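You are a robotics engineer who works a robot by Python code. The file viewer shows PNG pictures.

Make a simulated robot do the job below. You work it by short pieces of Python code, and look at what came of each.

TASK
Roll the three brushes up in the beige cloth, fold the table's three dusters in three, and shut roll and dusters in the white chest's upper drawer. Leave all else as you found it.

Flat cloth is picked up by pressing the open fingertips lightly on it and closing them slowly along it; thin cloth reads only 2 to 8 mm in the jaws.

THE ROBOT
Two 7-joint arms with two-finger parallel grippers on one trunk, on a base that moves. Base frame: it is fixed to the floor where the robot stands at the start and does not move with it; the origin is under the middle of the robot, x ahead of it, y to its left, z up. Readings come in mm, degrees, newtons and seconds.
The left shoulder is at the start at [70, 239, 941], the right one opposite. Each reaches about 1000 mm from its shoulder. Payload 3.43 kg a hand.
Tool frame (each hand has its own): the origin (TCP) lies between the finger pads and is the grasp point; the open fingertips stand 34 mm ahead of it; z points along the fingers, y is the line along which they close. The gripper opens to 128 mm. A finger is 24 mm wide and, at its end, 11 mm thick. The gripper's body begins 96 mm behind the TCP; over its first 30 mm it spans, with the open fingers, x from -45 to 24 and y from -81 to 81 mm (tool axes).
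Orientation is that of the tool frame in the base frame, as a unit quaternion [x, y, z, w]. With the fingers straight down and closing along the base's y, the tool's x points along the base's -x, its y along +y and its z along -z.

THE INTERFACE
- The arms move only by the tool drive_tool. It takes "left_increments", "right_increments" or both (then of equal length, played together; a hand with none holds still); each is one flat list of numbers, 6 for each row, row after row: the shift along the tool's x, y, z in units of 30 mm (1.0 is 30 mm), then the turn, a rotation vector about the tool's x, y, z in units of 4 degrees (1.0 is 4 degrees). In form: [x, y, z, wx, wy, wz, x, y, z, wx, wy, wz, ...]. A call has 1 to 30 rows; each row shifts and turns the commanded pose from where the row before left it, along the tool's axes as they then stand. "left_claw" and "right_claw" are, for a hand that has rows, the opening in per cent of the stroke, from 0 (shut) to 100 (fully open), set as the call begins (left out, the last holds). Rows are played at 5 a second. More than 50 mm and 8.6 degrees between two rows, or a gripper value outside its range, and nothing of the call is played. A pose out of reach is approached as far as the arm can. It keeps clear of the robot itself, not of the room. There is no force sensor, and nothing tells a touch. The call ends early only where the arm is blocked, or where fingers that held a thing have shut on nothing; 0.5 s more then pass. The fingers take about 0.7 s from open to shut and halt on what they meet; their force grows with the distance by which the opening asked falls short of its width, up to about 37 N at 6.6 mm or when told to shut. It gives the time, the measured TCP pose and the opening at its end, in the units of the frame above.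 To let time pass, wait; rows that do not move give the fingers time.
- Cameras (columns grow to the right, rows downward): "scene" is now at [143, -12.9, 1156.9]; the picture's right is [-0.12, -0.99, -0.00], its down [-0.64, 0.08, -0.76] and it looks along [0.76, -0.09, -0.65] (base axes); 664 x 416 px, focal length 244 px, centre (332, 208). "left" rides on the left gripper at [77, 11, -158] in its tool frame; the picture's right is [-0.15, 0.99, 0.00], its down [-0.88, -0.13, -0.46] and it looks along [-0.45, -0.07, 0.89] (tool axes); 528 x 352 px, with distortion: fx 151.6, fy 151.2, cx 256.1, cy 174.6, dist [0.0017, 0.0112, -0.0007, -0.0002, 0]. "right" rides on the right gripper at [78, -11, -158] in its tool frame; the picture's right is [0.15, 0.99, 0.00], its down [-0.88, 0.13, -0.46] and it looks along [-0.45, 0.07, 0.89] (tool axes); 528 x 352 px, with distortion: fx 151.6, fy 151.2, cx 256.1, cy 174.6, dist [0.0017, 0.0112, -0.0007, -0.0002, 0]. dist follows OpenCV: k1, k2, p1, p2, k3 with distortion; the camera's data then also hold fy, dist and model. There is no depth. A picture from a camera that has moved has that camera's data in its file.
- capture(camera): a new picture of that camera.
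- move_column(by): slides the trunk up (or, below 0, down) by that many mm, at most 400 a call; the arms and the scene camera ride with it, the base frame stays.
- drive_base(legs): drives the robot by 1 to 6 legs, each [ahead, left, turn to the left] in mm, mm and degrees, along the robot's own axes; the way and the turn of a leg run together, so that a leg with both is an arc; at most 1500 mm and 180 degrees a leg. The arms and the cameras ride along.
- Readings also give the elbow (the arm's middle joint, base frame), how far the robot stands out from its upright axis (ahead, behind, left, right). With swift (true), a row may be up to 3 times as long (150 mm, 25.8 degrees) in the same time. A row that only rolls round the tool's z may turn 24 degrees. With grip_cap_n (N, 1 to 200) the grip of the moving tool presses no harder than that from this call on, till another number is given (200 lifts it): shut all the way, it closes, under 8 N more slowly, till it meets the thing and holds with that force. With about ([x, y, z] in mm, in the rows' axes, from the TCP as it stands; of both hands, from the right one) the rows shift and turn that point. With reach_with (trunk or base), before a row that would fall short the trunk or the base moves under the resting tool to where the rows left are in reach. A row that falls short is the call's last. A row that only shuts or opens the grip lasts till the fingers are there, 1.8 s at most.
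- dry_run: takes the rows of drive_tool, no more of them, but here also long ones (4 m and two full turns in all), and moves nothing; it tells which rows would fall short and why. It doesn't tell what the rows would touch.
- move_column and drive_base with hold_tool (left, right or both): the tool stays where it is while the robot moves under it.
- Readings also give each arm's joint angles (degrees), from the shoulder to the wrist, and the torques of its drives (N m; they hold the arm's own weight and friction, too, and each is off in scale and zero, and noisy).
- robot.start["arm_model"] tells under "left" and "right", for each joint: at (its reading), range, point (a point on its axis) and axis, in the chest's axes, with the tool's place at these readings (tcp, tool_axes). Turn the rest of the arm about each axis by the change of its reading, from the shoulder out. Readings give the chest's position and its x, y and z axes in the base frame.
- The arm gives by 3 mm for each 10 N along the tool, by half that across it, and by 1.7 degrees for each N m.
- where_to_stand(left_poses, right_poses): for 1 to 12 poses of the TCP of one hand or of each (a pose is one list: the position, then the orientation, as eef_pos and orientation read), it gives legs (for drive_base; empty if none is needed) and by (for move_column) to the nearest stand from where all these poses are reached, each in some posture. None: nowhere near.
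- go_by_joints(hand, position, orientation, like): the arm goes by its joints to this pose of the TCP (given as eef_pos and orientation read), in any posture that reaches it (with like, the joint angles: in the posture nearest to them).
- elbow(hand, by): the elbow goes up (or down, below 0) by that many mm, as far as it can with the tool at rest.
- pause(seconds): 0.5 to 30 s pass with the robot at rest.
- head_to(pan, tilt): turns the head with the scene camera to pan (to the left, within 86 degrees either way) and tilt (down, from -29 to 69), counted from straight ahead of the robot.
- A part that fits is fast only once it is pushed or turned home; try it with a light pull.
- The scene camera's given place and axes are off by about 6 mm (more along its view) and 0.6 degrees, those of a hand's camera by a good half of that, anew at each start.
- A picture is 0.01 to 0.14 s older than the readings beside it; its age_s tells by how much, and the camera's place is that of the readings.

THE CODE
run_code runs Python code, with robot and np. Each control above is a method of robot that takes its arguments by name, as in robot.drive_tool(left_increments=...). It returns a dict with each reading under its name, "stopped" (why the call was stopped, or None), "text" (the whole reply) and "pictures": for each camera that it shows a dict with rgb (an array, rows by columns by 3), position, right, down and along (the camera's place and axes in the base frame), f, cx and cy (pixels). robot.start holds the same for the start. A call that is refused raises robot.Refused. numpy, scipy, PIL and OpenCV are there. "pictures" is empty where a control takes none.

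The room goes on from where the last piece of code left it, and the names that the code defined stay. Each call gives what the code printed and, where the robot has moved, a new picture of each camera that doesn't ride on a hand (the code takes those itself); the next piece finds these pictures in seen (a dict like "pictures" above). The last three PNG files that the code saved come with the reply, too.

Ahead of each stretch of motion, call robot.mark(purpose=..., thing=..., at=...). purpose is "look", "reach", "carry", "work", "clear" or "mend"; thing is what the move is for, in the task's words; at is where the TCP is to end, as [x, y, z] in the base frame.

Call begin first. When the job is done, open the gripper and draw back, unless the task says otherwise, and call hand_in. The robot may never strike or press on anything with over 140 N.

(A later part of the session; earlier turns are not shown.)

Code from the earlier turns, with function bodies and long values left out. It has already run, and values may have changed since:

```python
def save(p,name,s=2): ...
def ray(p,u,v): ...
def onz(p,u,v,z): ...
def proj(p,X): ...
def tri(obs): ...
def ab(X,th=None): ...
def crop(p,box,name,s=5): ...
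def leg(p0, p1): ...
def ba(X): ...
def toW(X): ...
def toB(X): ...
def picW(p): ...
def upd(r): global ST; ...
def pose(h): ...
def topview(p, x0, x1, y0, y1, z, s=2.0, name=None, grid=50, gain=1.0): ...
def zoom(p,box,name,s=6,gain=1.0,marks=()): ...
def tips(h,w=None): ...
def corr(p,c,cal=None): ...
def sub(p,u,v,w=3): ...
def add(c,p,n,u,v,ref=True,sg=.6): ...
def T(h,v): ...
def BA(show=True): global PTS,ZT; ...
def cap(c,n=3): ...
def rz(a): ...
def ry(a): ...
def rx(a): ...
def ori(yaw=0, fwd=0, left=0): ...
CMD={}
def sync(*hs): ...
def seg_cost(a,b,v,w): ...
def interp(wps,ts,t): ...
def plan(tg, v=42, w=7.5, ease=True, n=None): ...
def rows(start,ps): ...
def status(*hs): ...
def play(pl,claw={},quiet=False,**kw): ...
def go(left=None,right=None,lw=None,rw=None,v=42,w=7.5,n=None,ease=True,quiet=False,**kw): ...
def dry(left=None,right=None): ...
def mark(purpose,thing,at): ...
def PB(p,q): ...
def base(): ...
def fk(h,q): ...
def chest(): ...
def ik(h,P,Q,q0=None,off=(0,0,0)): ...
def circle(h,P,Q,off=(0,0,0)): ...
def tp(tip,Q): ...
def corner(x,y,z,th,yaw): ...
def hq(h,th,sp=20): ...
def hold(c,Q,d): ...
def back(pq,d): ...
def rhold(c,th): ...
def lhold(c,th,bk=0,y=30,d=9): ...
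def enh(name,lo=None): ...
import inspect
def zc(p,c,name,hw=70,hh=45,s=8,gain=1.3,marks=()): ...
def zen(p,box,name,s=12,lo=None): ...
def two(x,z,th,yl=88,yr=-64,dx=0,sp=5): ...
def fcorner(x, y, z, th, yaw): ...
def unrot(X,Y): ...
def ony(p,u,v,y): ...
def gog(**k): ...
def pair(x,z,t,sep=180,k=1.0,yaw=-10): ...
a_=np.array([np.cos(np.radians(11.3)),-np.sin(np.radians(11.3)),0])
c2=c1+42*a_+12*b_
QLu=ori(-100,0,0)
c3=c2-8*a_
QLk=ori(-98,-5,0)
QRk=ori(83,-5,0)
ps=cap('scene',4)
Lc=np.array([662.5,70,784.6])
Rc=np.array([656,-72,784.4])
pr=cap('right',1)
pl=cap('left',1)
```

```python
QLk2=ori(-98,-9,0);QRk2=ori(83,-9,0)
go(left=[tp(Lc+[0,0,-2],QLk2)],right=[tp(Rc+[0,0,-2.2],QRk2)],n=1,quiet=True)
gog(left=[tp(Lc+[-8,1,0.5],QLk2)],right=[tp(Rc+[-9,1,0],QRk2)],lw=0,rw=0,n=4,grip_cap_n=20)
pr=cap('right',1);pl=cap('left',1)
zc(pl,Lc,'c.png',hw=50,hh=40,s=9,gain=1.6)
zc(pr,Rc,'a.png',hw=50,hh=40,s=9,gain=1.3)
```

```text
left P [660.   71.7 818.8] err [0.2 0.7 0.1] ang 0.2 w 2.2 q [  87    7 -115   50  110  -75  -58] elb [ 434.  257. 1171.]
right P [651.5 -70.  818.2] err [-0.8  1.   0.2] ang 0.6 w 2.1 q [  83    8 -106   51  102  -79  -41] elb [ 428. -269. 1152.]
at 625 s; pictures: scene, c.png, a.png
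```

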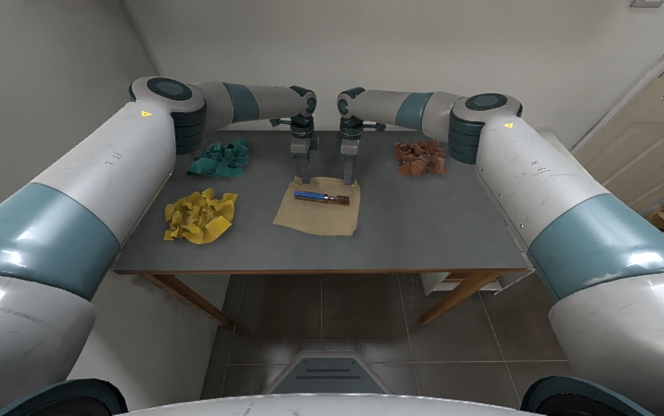

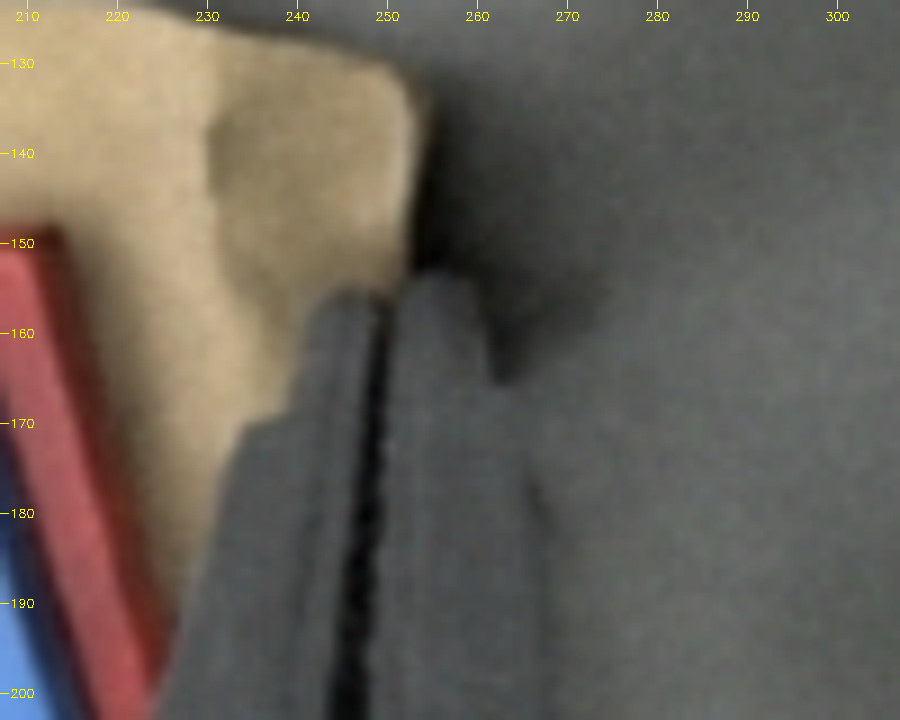

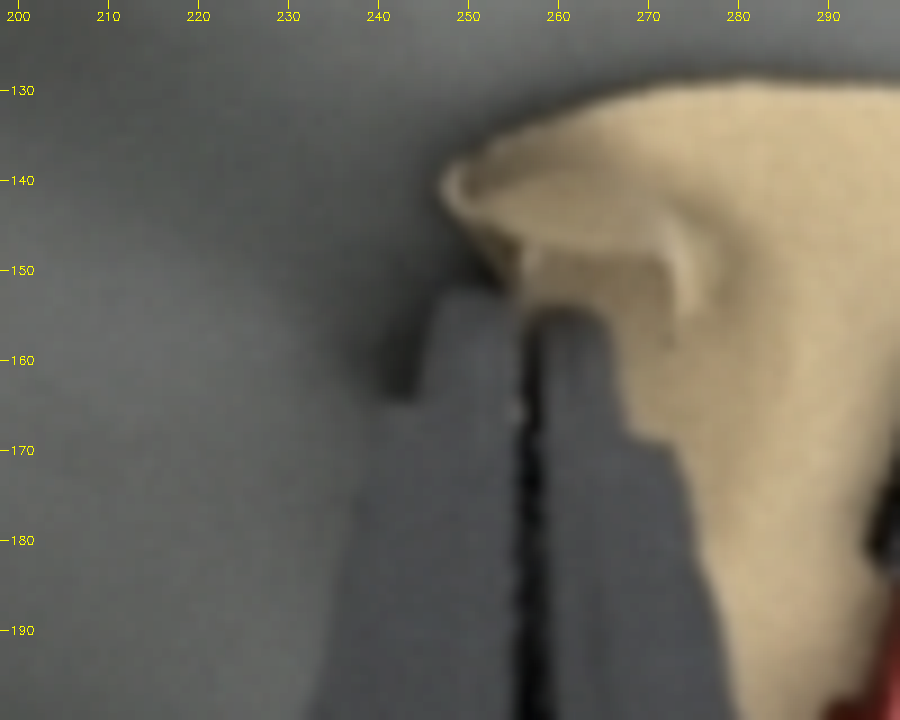

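```python
mark('work','roll brushes in beige cloth',[550,15,835])
def LQ(t):return ori(-100,t,0)
def RQ(t):return ori(80,t,0)
Ls=[tp([642,73,811],LQ(-14)),tp([618,77,828],LQ(-20)),tp([596,81,826],LQ(-20)),tp([583,83.5,819],LQ(-12))]
Rs=[tp([631,-68,815],RQ(-14)),tp([599,-63,835],RQ(-20)),tp([572,-58.5,831],RQ(-20)),tp([557,-56,821],RQ(-12))]
go(left=Ls,right=Rs,v=11,w=4)
pr=cap('right',2);pl=cap('left',2);ps=cap('scene',3)
zc(pl,[580,90,805],'c.png',hw=55,hh=42,s=9,gain=1.6)
zc(pr,[557,-65,805],'a.png',hw=55,hh=42,s=9,gain=1.3)
zc(ps,[560,15,800],'b.png',hw=55,hh=35,s=10,gain=1.5)
```

```text
left P [590.2  84.1 852.4] err [0.1 0.6 0.1] ang 0.4 w 2.2 q [  92   15 -116   72  110  -74  -49] elb [ 428.  319. 1214.]
right P [562.9 -54.7 855.2] err [-1.2  1.3  0.9] ang 0.6 w 2.1 q [  88   15 -107   76  104  -78  -21] elb [ 425. -322. 1190.]
at 628 s; pictures: scene, c.png, a.png, b.png
```

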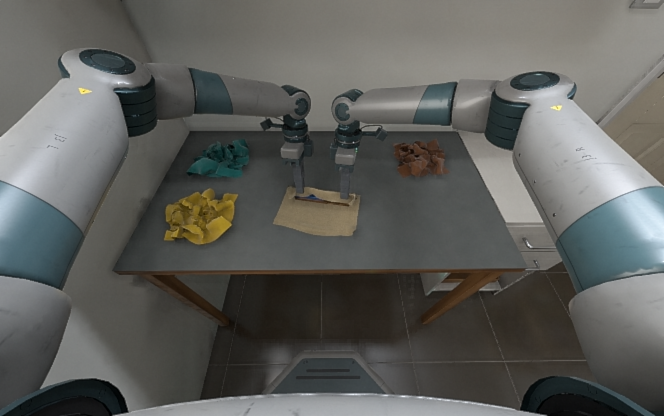

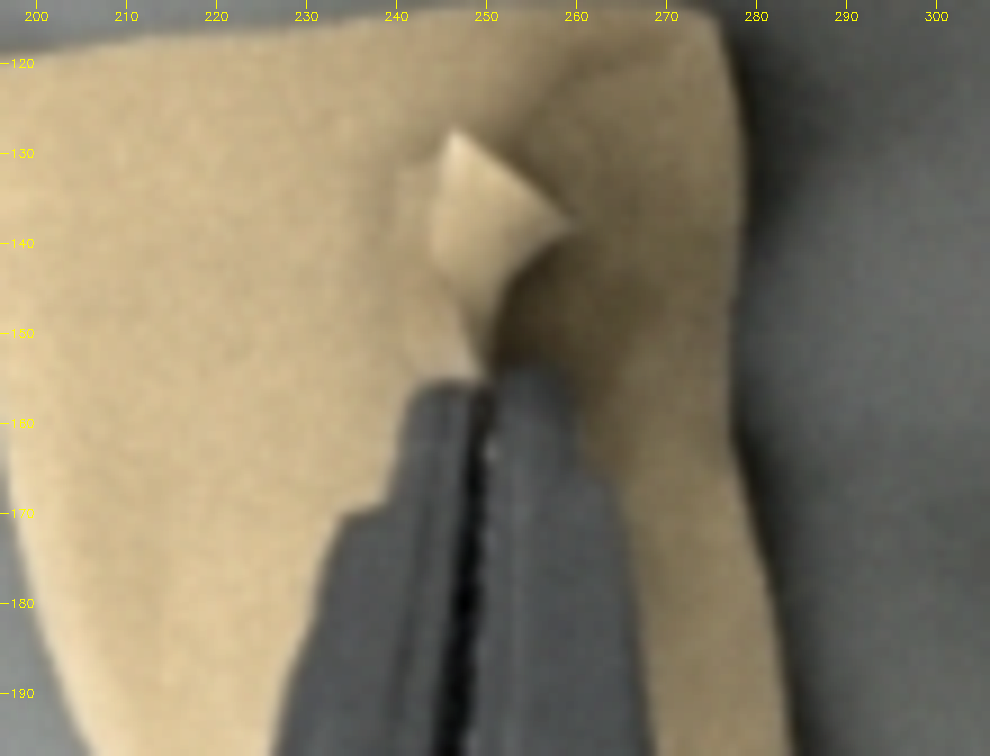

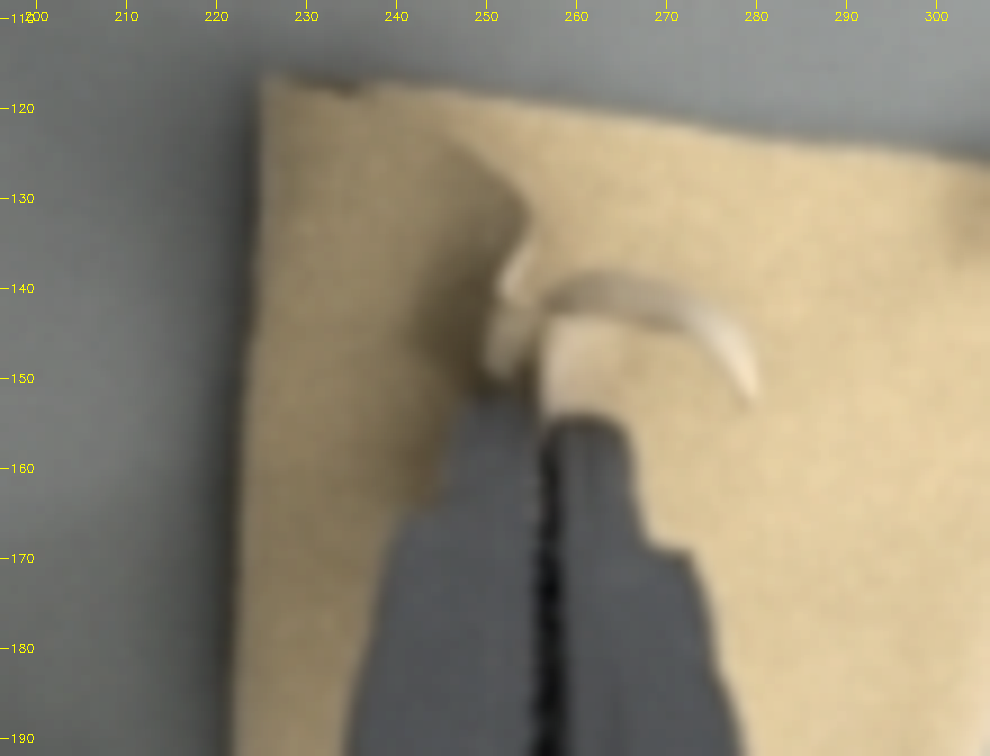

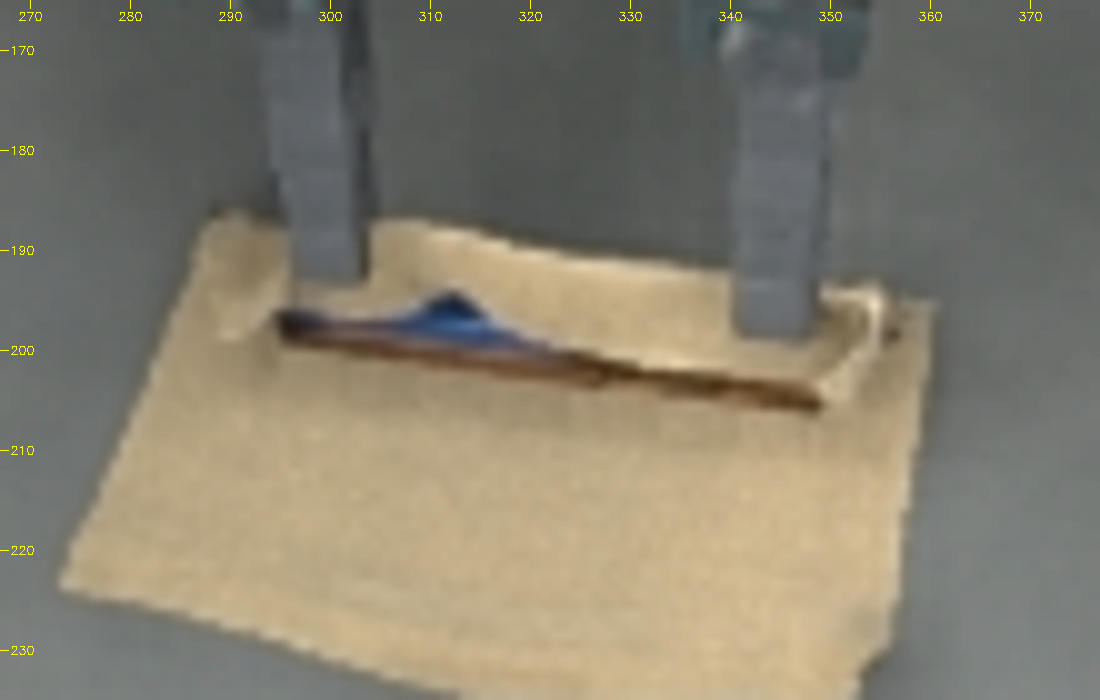

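```python
Ls=[tp([570,86,818],LQ(0)),tp([561,87.5,812],LQ(14))]
Rs=[tp([543,-54,819],RQ(0)),tp([533,-52.5,812],RQ(14))]
go(left=Ls,right=Rs,v=8,w=5)
pr=cap('right',2);pl=cap('left',2);ps=cap('scene',3)
topview(pl,490,650,20,180,800,s=5,name='c.png',gain=1.5,grid=20)
topview(pr,470,630,-140,20,800,s=5,name='a.png',gain=1.2,grid=20)
zc(ps,[550,15,800],'b.png',hw=55,hh=35,s=10,gain=1.5)
```

```text
left P [552.4  88.1 845.6] err [-0.4  0.6  0.6] ang 0.2 w 2.1 q [ 100   20 -126  105   75  -55  -10] elb [ 415.  361. 1263.]
right P [523.9 -50.3 846.2] err [-0.9  2.2  1.2] ang 0.6 w 2.1 q [  93   19 -115  106   70  -66   14] elb [ 417. -356. 1217.]
at 630 s; pictures: scene, c.png, a.png, b.png
```

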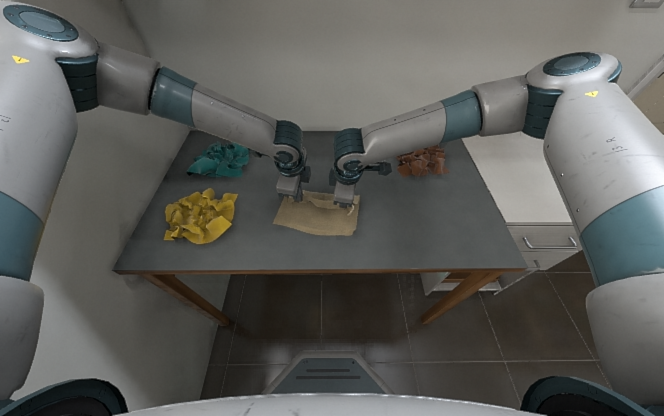

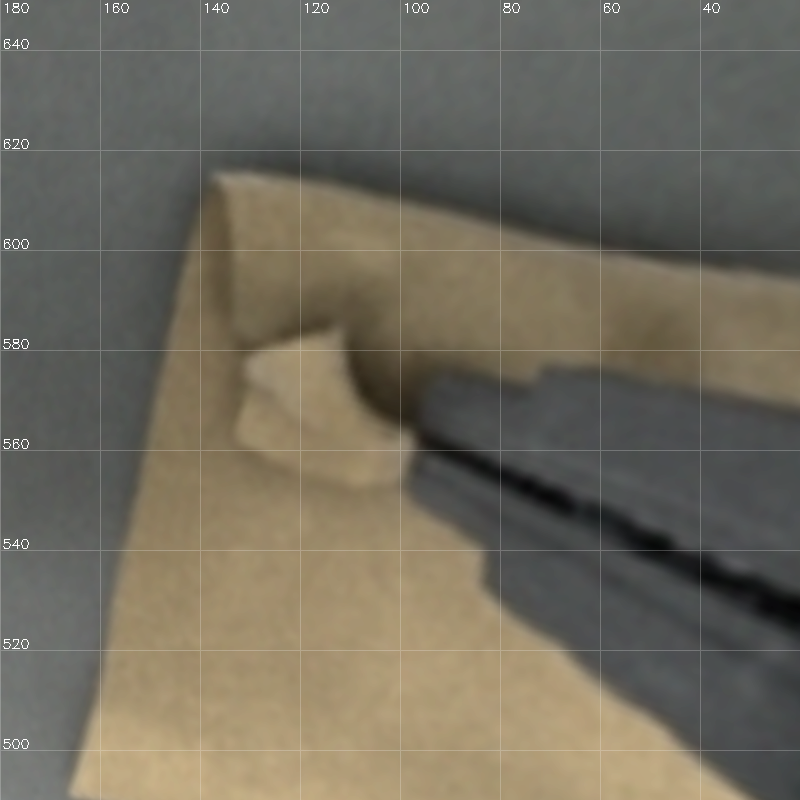

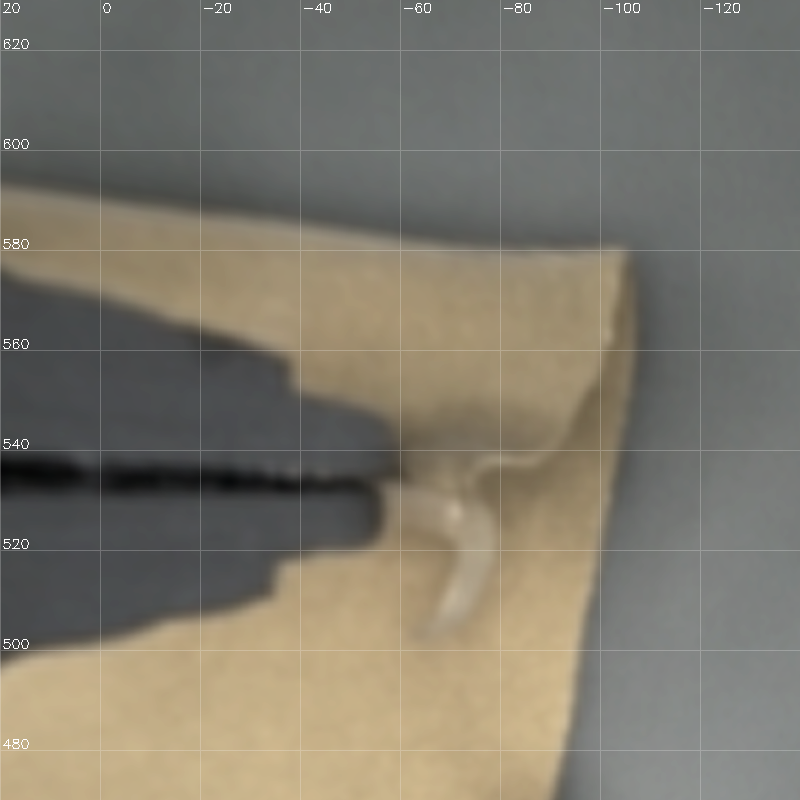

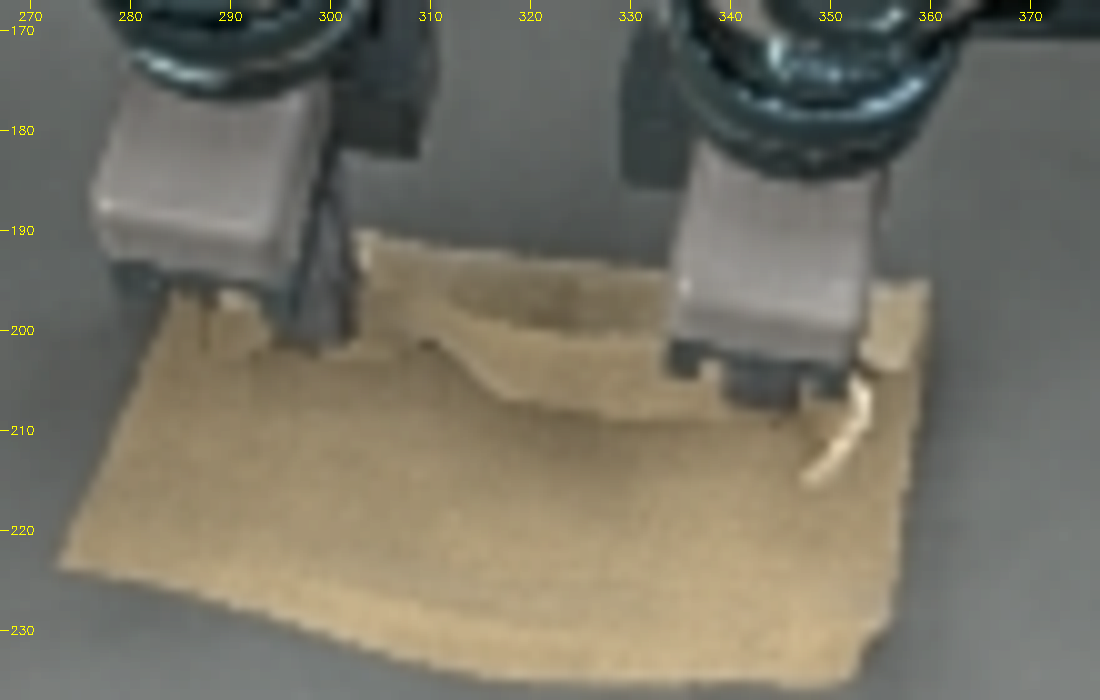

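```python
go(left=[tp([561,87.5,803],LQ(22))],right=[tp([534,-52.5,801.5],RQ(22))],n=4)
pr=cap('right',1);pl=cap('left',1);ps=cap('scene',3)
topview(pl,490,650,20,180,795,s=5,name='c.png',gain=1.5,grid=20)
topview(pr,470,630,-140,20,795,s=5,name='a.png',gain=1.2,grid=20)
zc(ps,[550,15,800],'b.png',hw=55,hh=35,s=10,gain=1.5)
```

```text
left P [548.   88.4 836.3] err [-0.3  0.9  1.8] ang 0.1 w 2.1 q [  96   22 -124  110   58  -60    2] elb [ 413.  371. 1239.]
right P [520.1 -50.6 834.3] err [-1.2  1.9  1.3] ang 0.6 w 2.1 q [  91   19 -117  111   57  -68   24] elb [ 418. -353. 1205.]
at 632 s; pictures: scene, c.png, a.png, b.png
```

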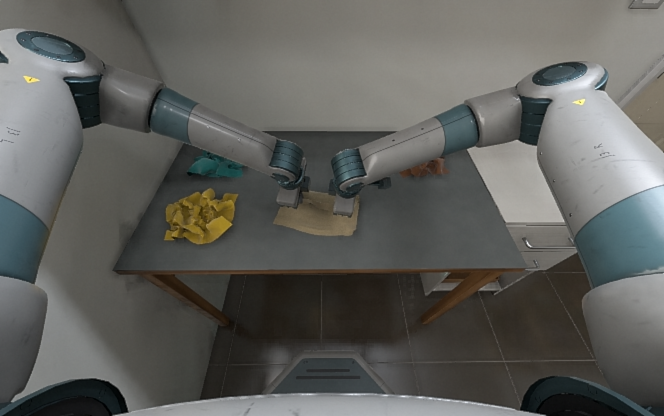

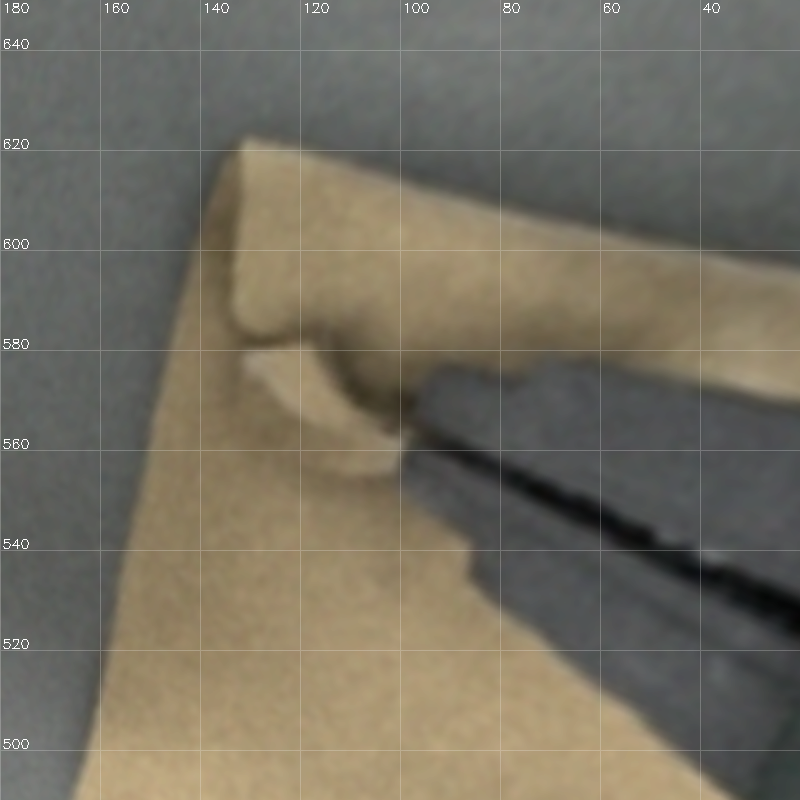

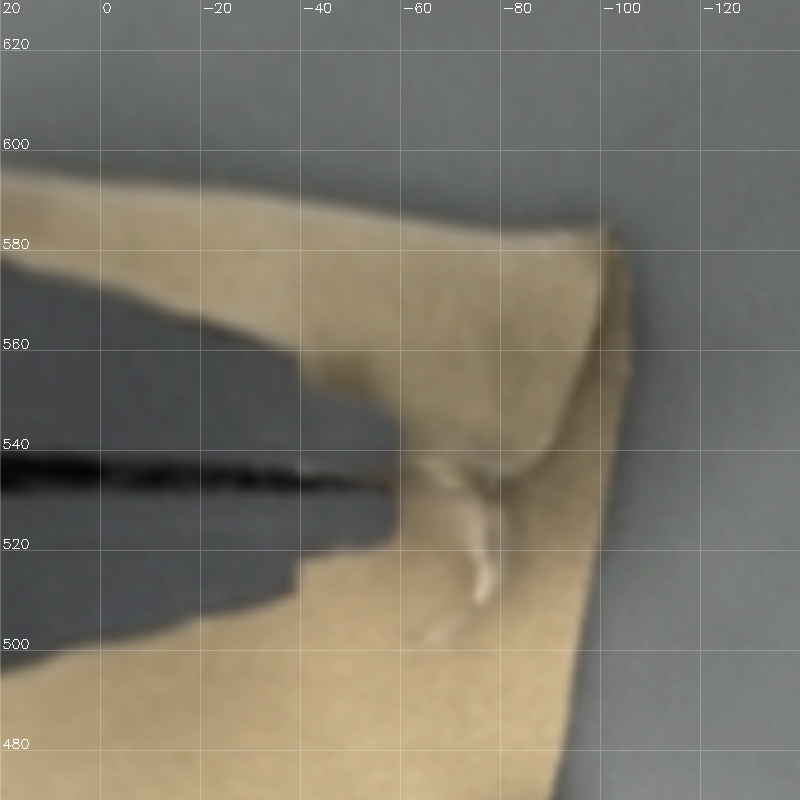

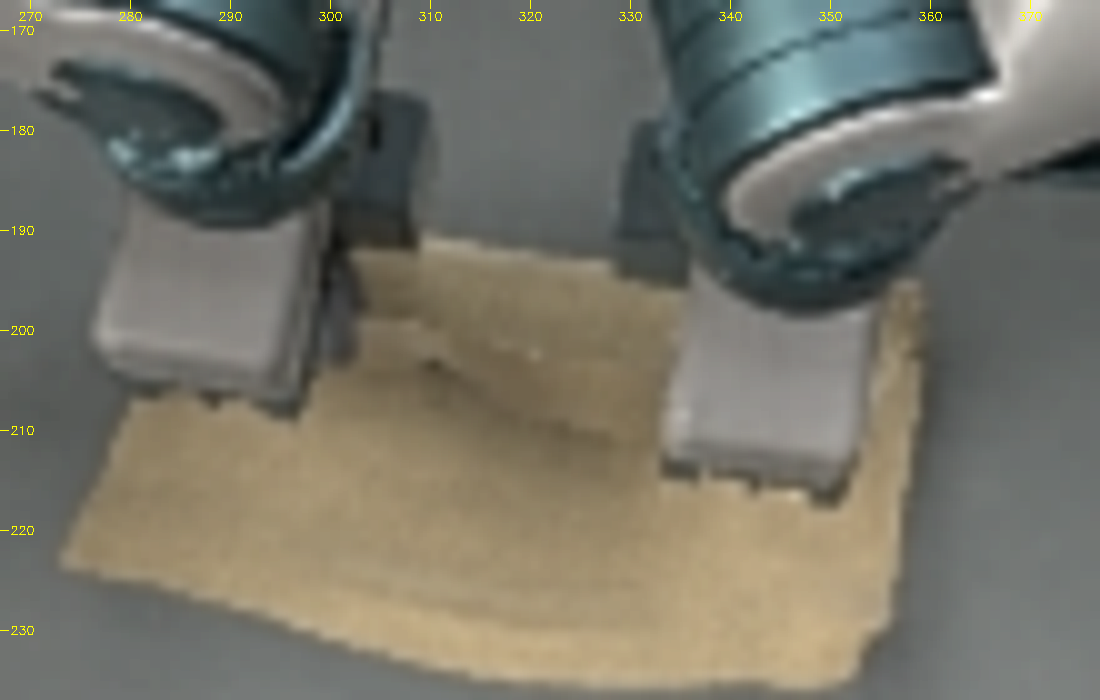

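```python
go(left=[CMD['left']],right=[CMD['right']],lw=13,rw=13,n=1,quiet=True)
go(left=[tp([552,89,800],LQ(22)),tp([545,90,812],LQ(18)),tp([535,88,834],LQ(4))],right=[tp([525,-51,798],RQ(22)),tp([518,-50,810],RQ(18)),tp([508,-52,834],RQ(4))],v=9,w=5)
pr=cap('right',2);pl=cap('left',2);ps=cap('scene',3)
topview(pl,490,650,20,180,795,s=5,name='c.png',gain=1.5,grid=20)
topview(pr,470,630,-140,20,795,s=5,name='a.png',gain=1.2,grid=20)
zc(ps,[550,15,800],'b.png',hw=55,hh=35,s=10,gain=1.5)
```

```text
left P [531.8  87.7 867.8] err [-0.8 -0.3 -0.1] ang 0.1 w 13.0 q [  99   22 -120  102   89  -62  -21] elb [ 411.  372. 1261.]
right P [504.8 -50.4 868.6] err [-0.8  1.6  0.7] ang 0.4 w 13.0 q [  95   20 -113  104   85  -68    6] elb [ 416. -359. 1231.]
at 635 s; pictures: scene, c.png, a.png, b.png
```

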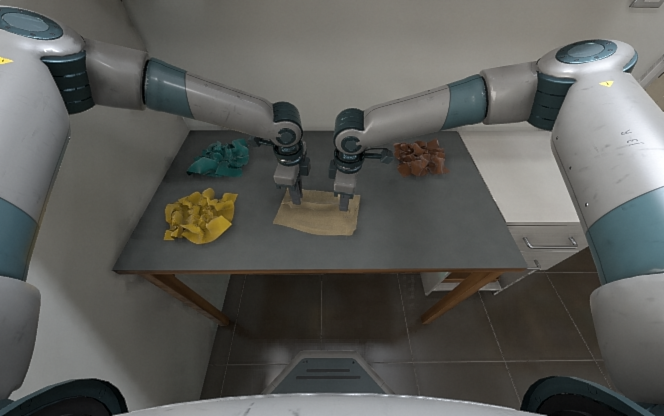

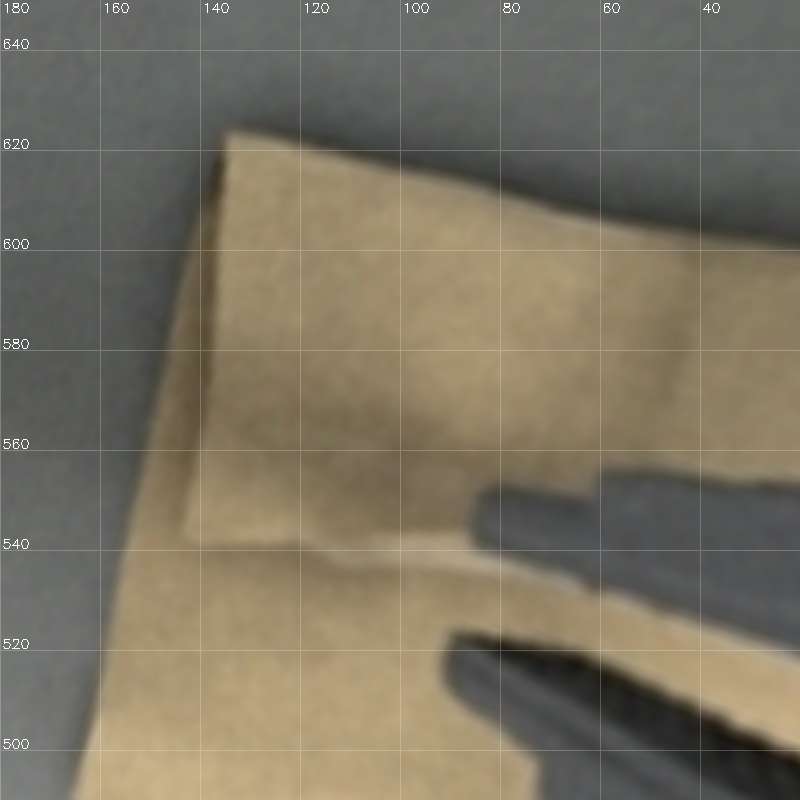

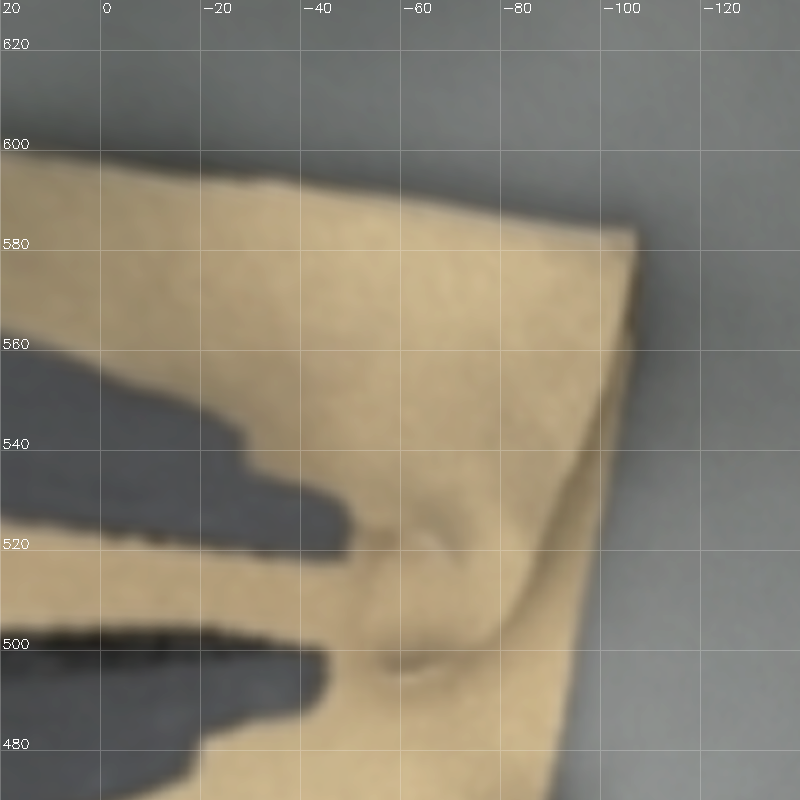

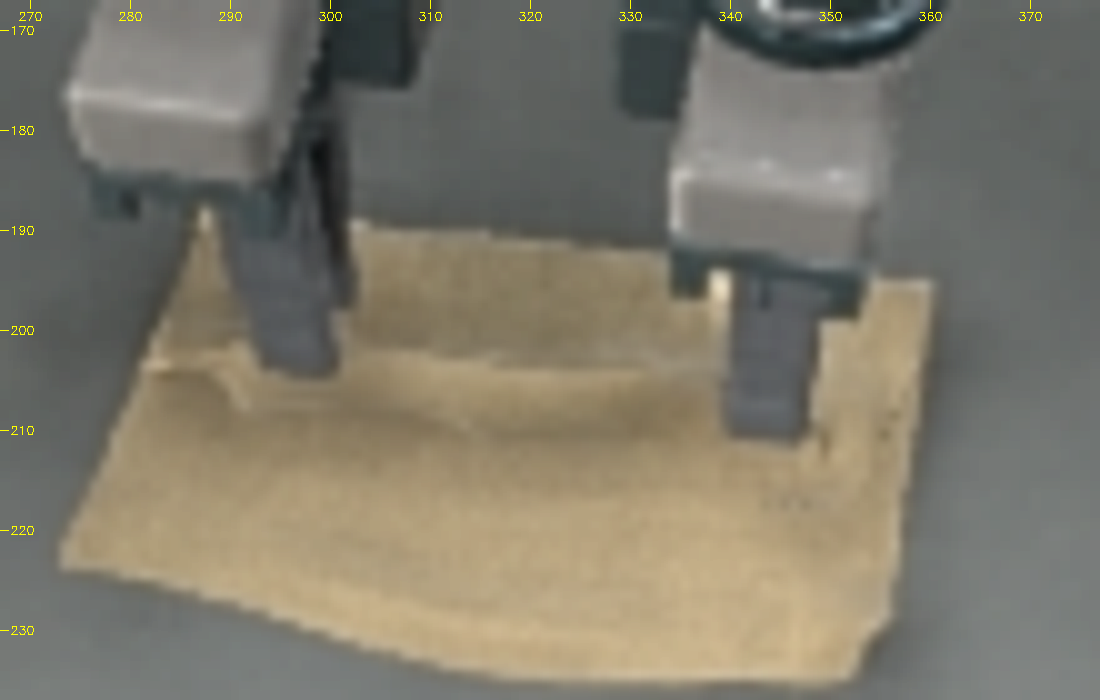

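```python
mark('work','roll brushes in beige cloth',[545,22,817])
a10=np.array([np.cos(np.radians(10)),-np.sin(np.radians(10)),0])
Le=np.array([555,87,783.2]);Re=np.array([534,-40,782.6])
go(left=[tp(Le-42*a10+[0,0,30],LQ(4)),tp(Le-42*a10,LQ(4))],right=[tp(Re-52*a10+[0,0,30],RQ(4)),tp(Re-52*a10,RQ(4))],lw=0,rw=0,v=18,quiet=True)
go(left=[tp(Le,LQ(4))],right=[tp(Re,RQ(4))],v=8)
pr=cap('right',1);pl=cap('left',1);ps=cap('scene',3)
topview(pl,490,650,20,180,795,s=5,name='c.png',gain=1.5,grid=20)
topview(pr,470,630,-140,20,795,s=5,name='a.png',gain=1.2,grid=20)
zc(ps,[550,15,800],'b.png',hw=55,hh=35,s=10,gain=1.5)
```

```text
left P [552.4  87.1 817. ] err [-0.2  0.1 -0.1] ang 0.3 w 0.4 q [  95   20 -122   95   87  -58  -24] elb [ 419.  356. 1226.]
right P [530.1 -38.1 817.7] err [-1.6  1.9  1.2] ang 0.5 w 0.1 q [  90   16 -114   95   83  -66    2] elb [ 423. -333. 1194.]
at 638 s; pictures: scene, c.png, a.png, b.png
```

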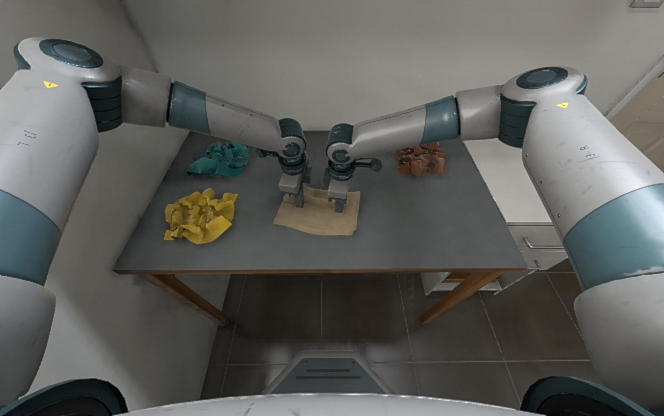

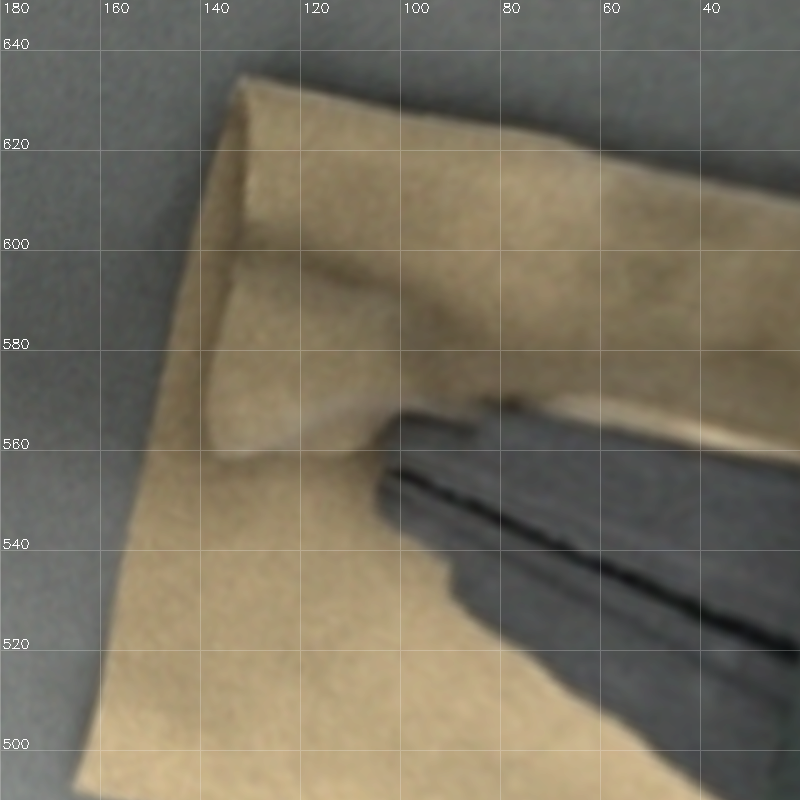

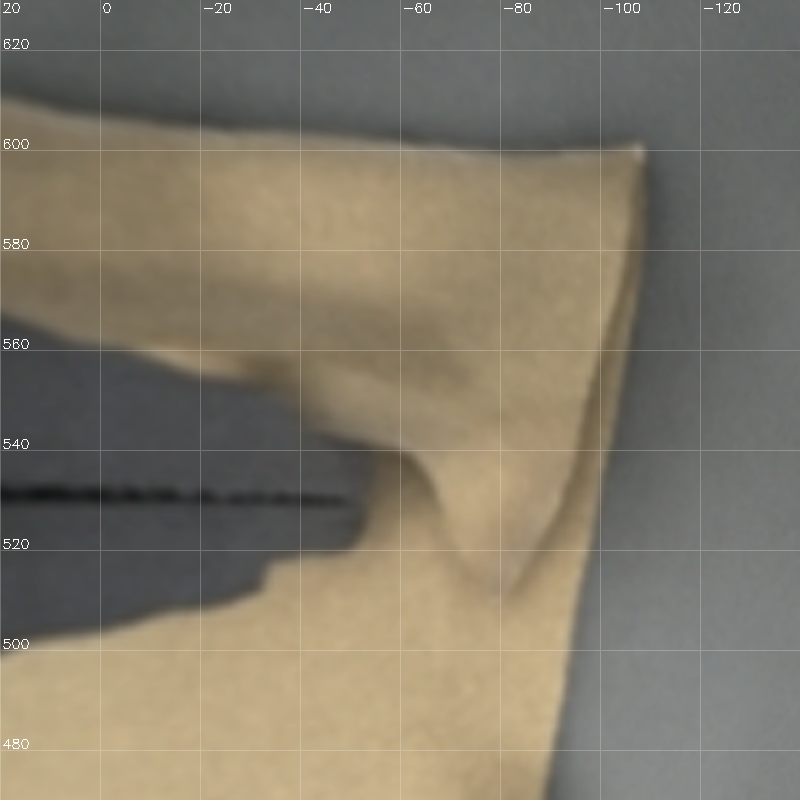

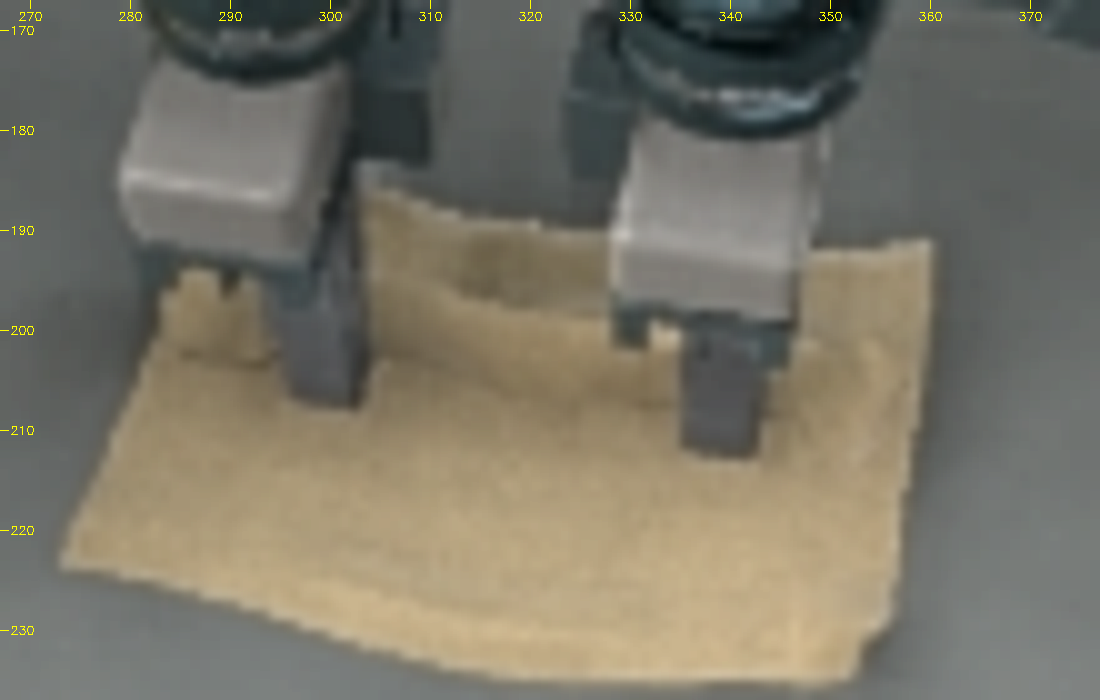

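```python
import time
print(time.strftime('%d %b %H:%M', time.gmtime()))
status()
ps=cap('scene','s0'); pl=cap('left','l0'); pr=cap('right','r0')
import inspect
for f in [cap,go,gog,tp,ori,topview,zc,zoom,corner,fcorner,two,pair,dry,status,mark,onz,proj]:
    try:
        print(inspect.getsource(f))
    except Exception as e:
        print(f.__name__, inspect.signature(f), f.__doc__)
```

```text
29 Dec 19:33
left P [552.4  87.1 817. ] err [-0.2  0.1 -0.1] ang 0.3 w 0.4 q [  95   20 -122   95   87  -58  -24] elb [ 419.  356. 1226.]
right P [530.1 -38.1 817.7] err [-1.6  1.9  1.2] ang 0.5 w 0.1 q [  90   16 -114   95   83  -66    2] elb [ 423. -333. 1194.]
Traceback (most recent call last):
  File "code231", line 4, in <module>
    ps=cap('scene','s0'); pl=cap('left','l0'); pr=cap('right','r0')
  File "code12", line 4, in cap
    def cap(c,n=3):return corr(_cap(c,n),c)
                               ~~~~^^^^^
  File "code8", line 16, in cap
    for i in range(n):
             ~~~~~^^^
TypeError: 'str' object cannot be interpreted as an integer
at 638 s; pictures: none, as the robot has not moved
```

```python
ps=cap('scene'); pl=cap('left'); pr=cap('right')
save(ps,'s.png');save(pl,'l.png');save(pr,'r.png')
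```

```text
at 638 s; pictures: s.png, l.png, r.png
```

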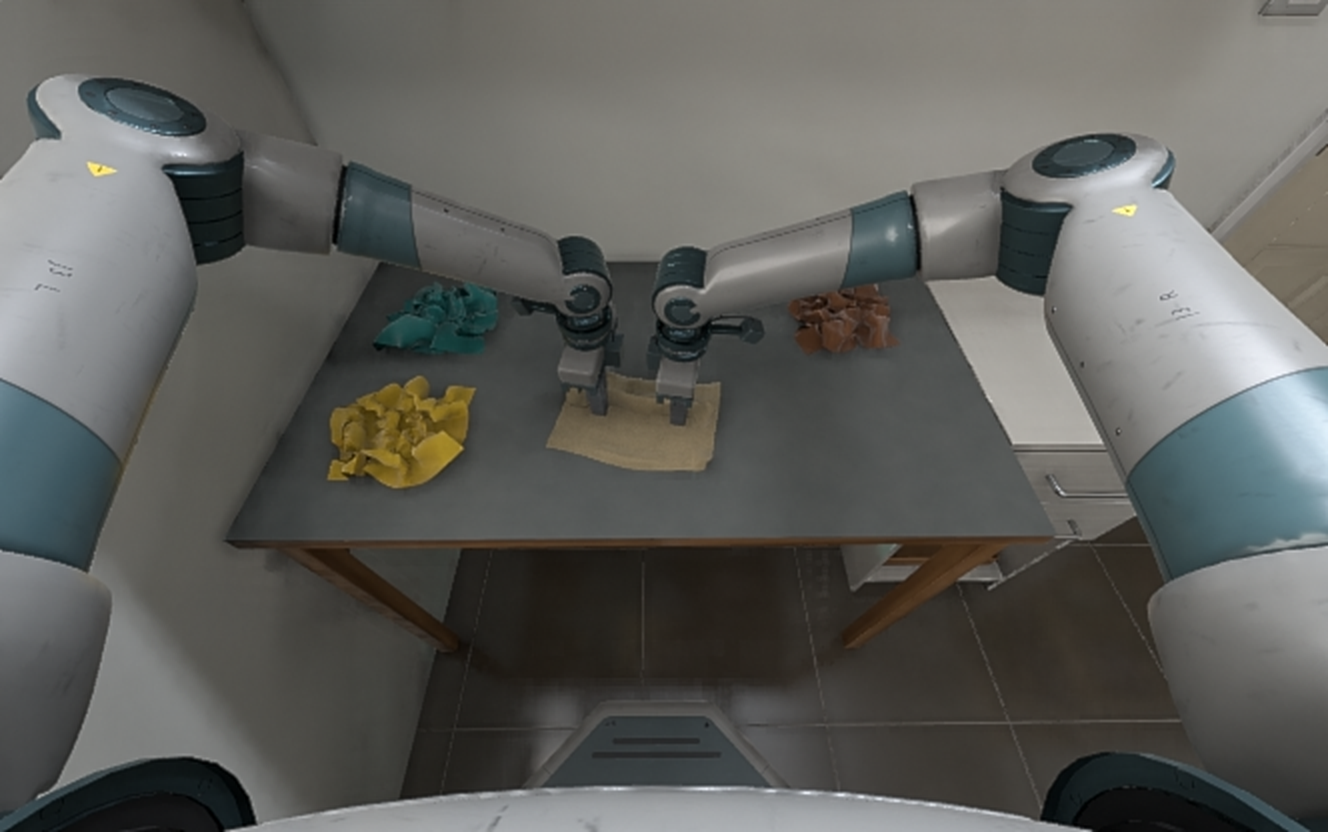

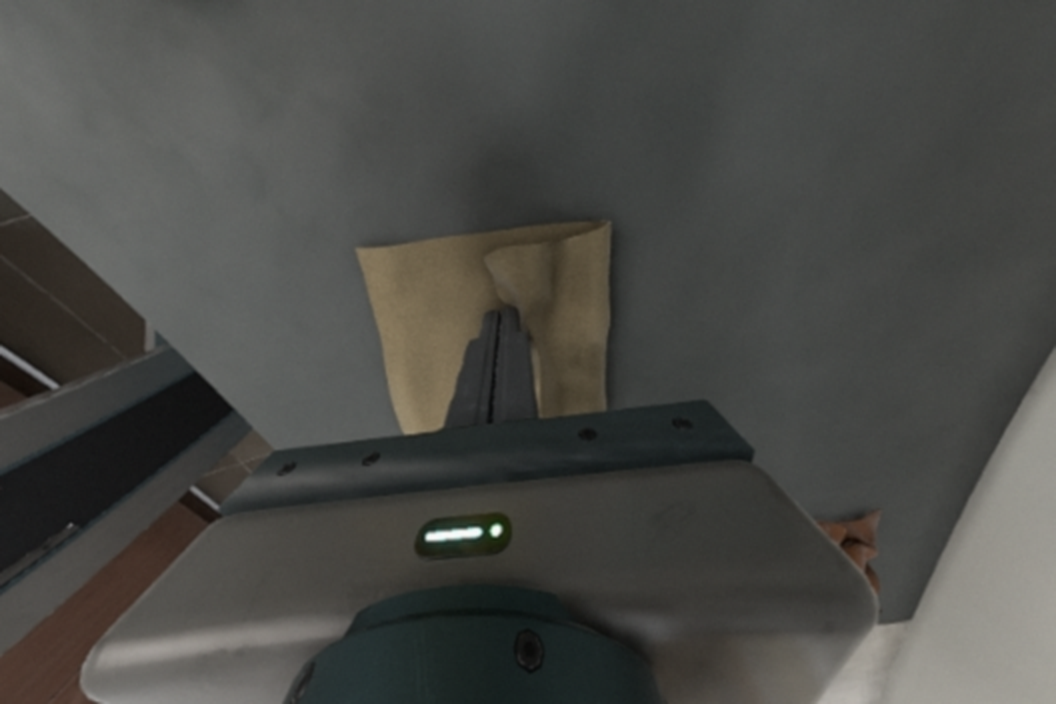

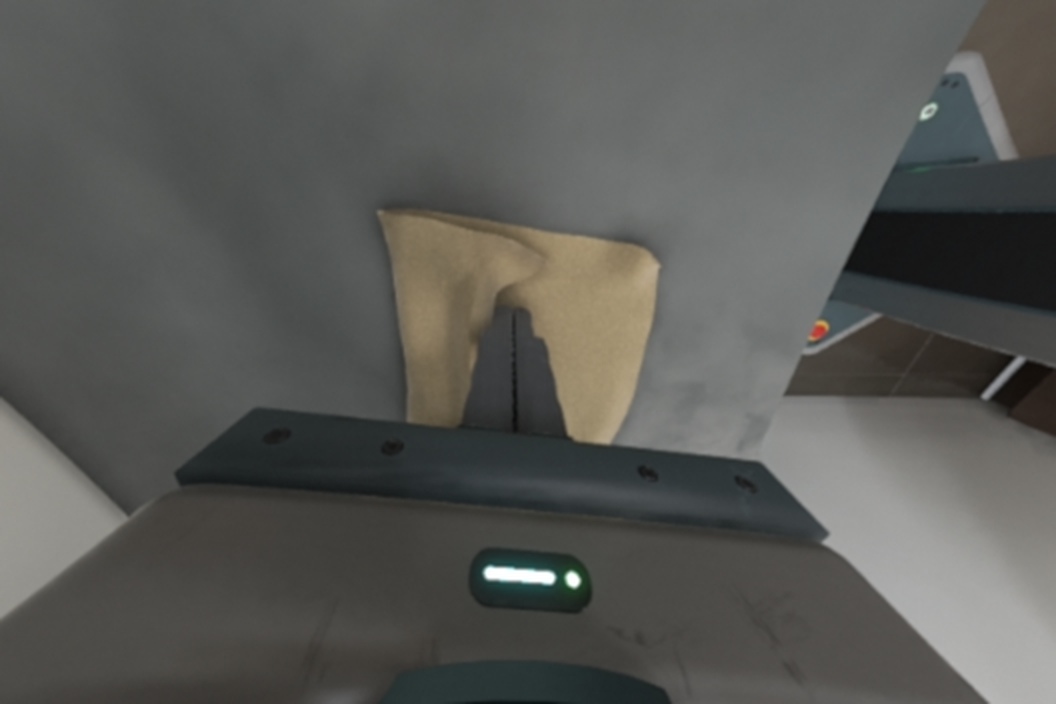

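```python
topview(ps,400,680,-160,220,781,s=3,name='ts.png',gain=1.5,grid=20)
topview(pl,400,680,-160,220,781,s=3,name='tl.png',gain=1.5,grid=20)
topview(pr,400,680,-160,220,781,s=3,name='tr.png',gain=1.3,grid=20)
```

```text
at 638 s; pictures: ts.png, tl.png, tr.png
```

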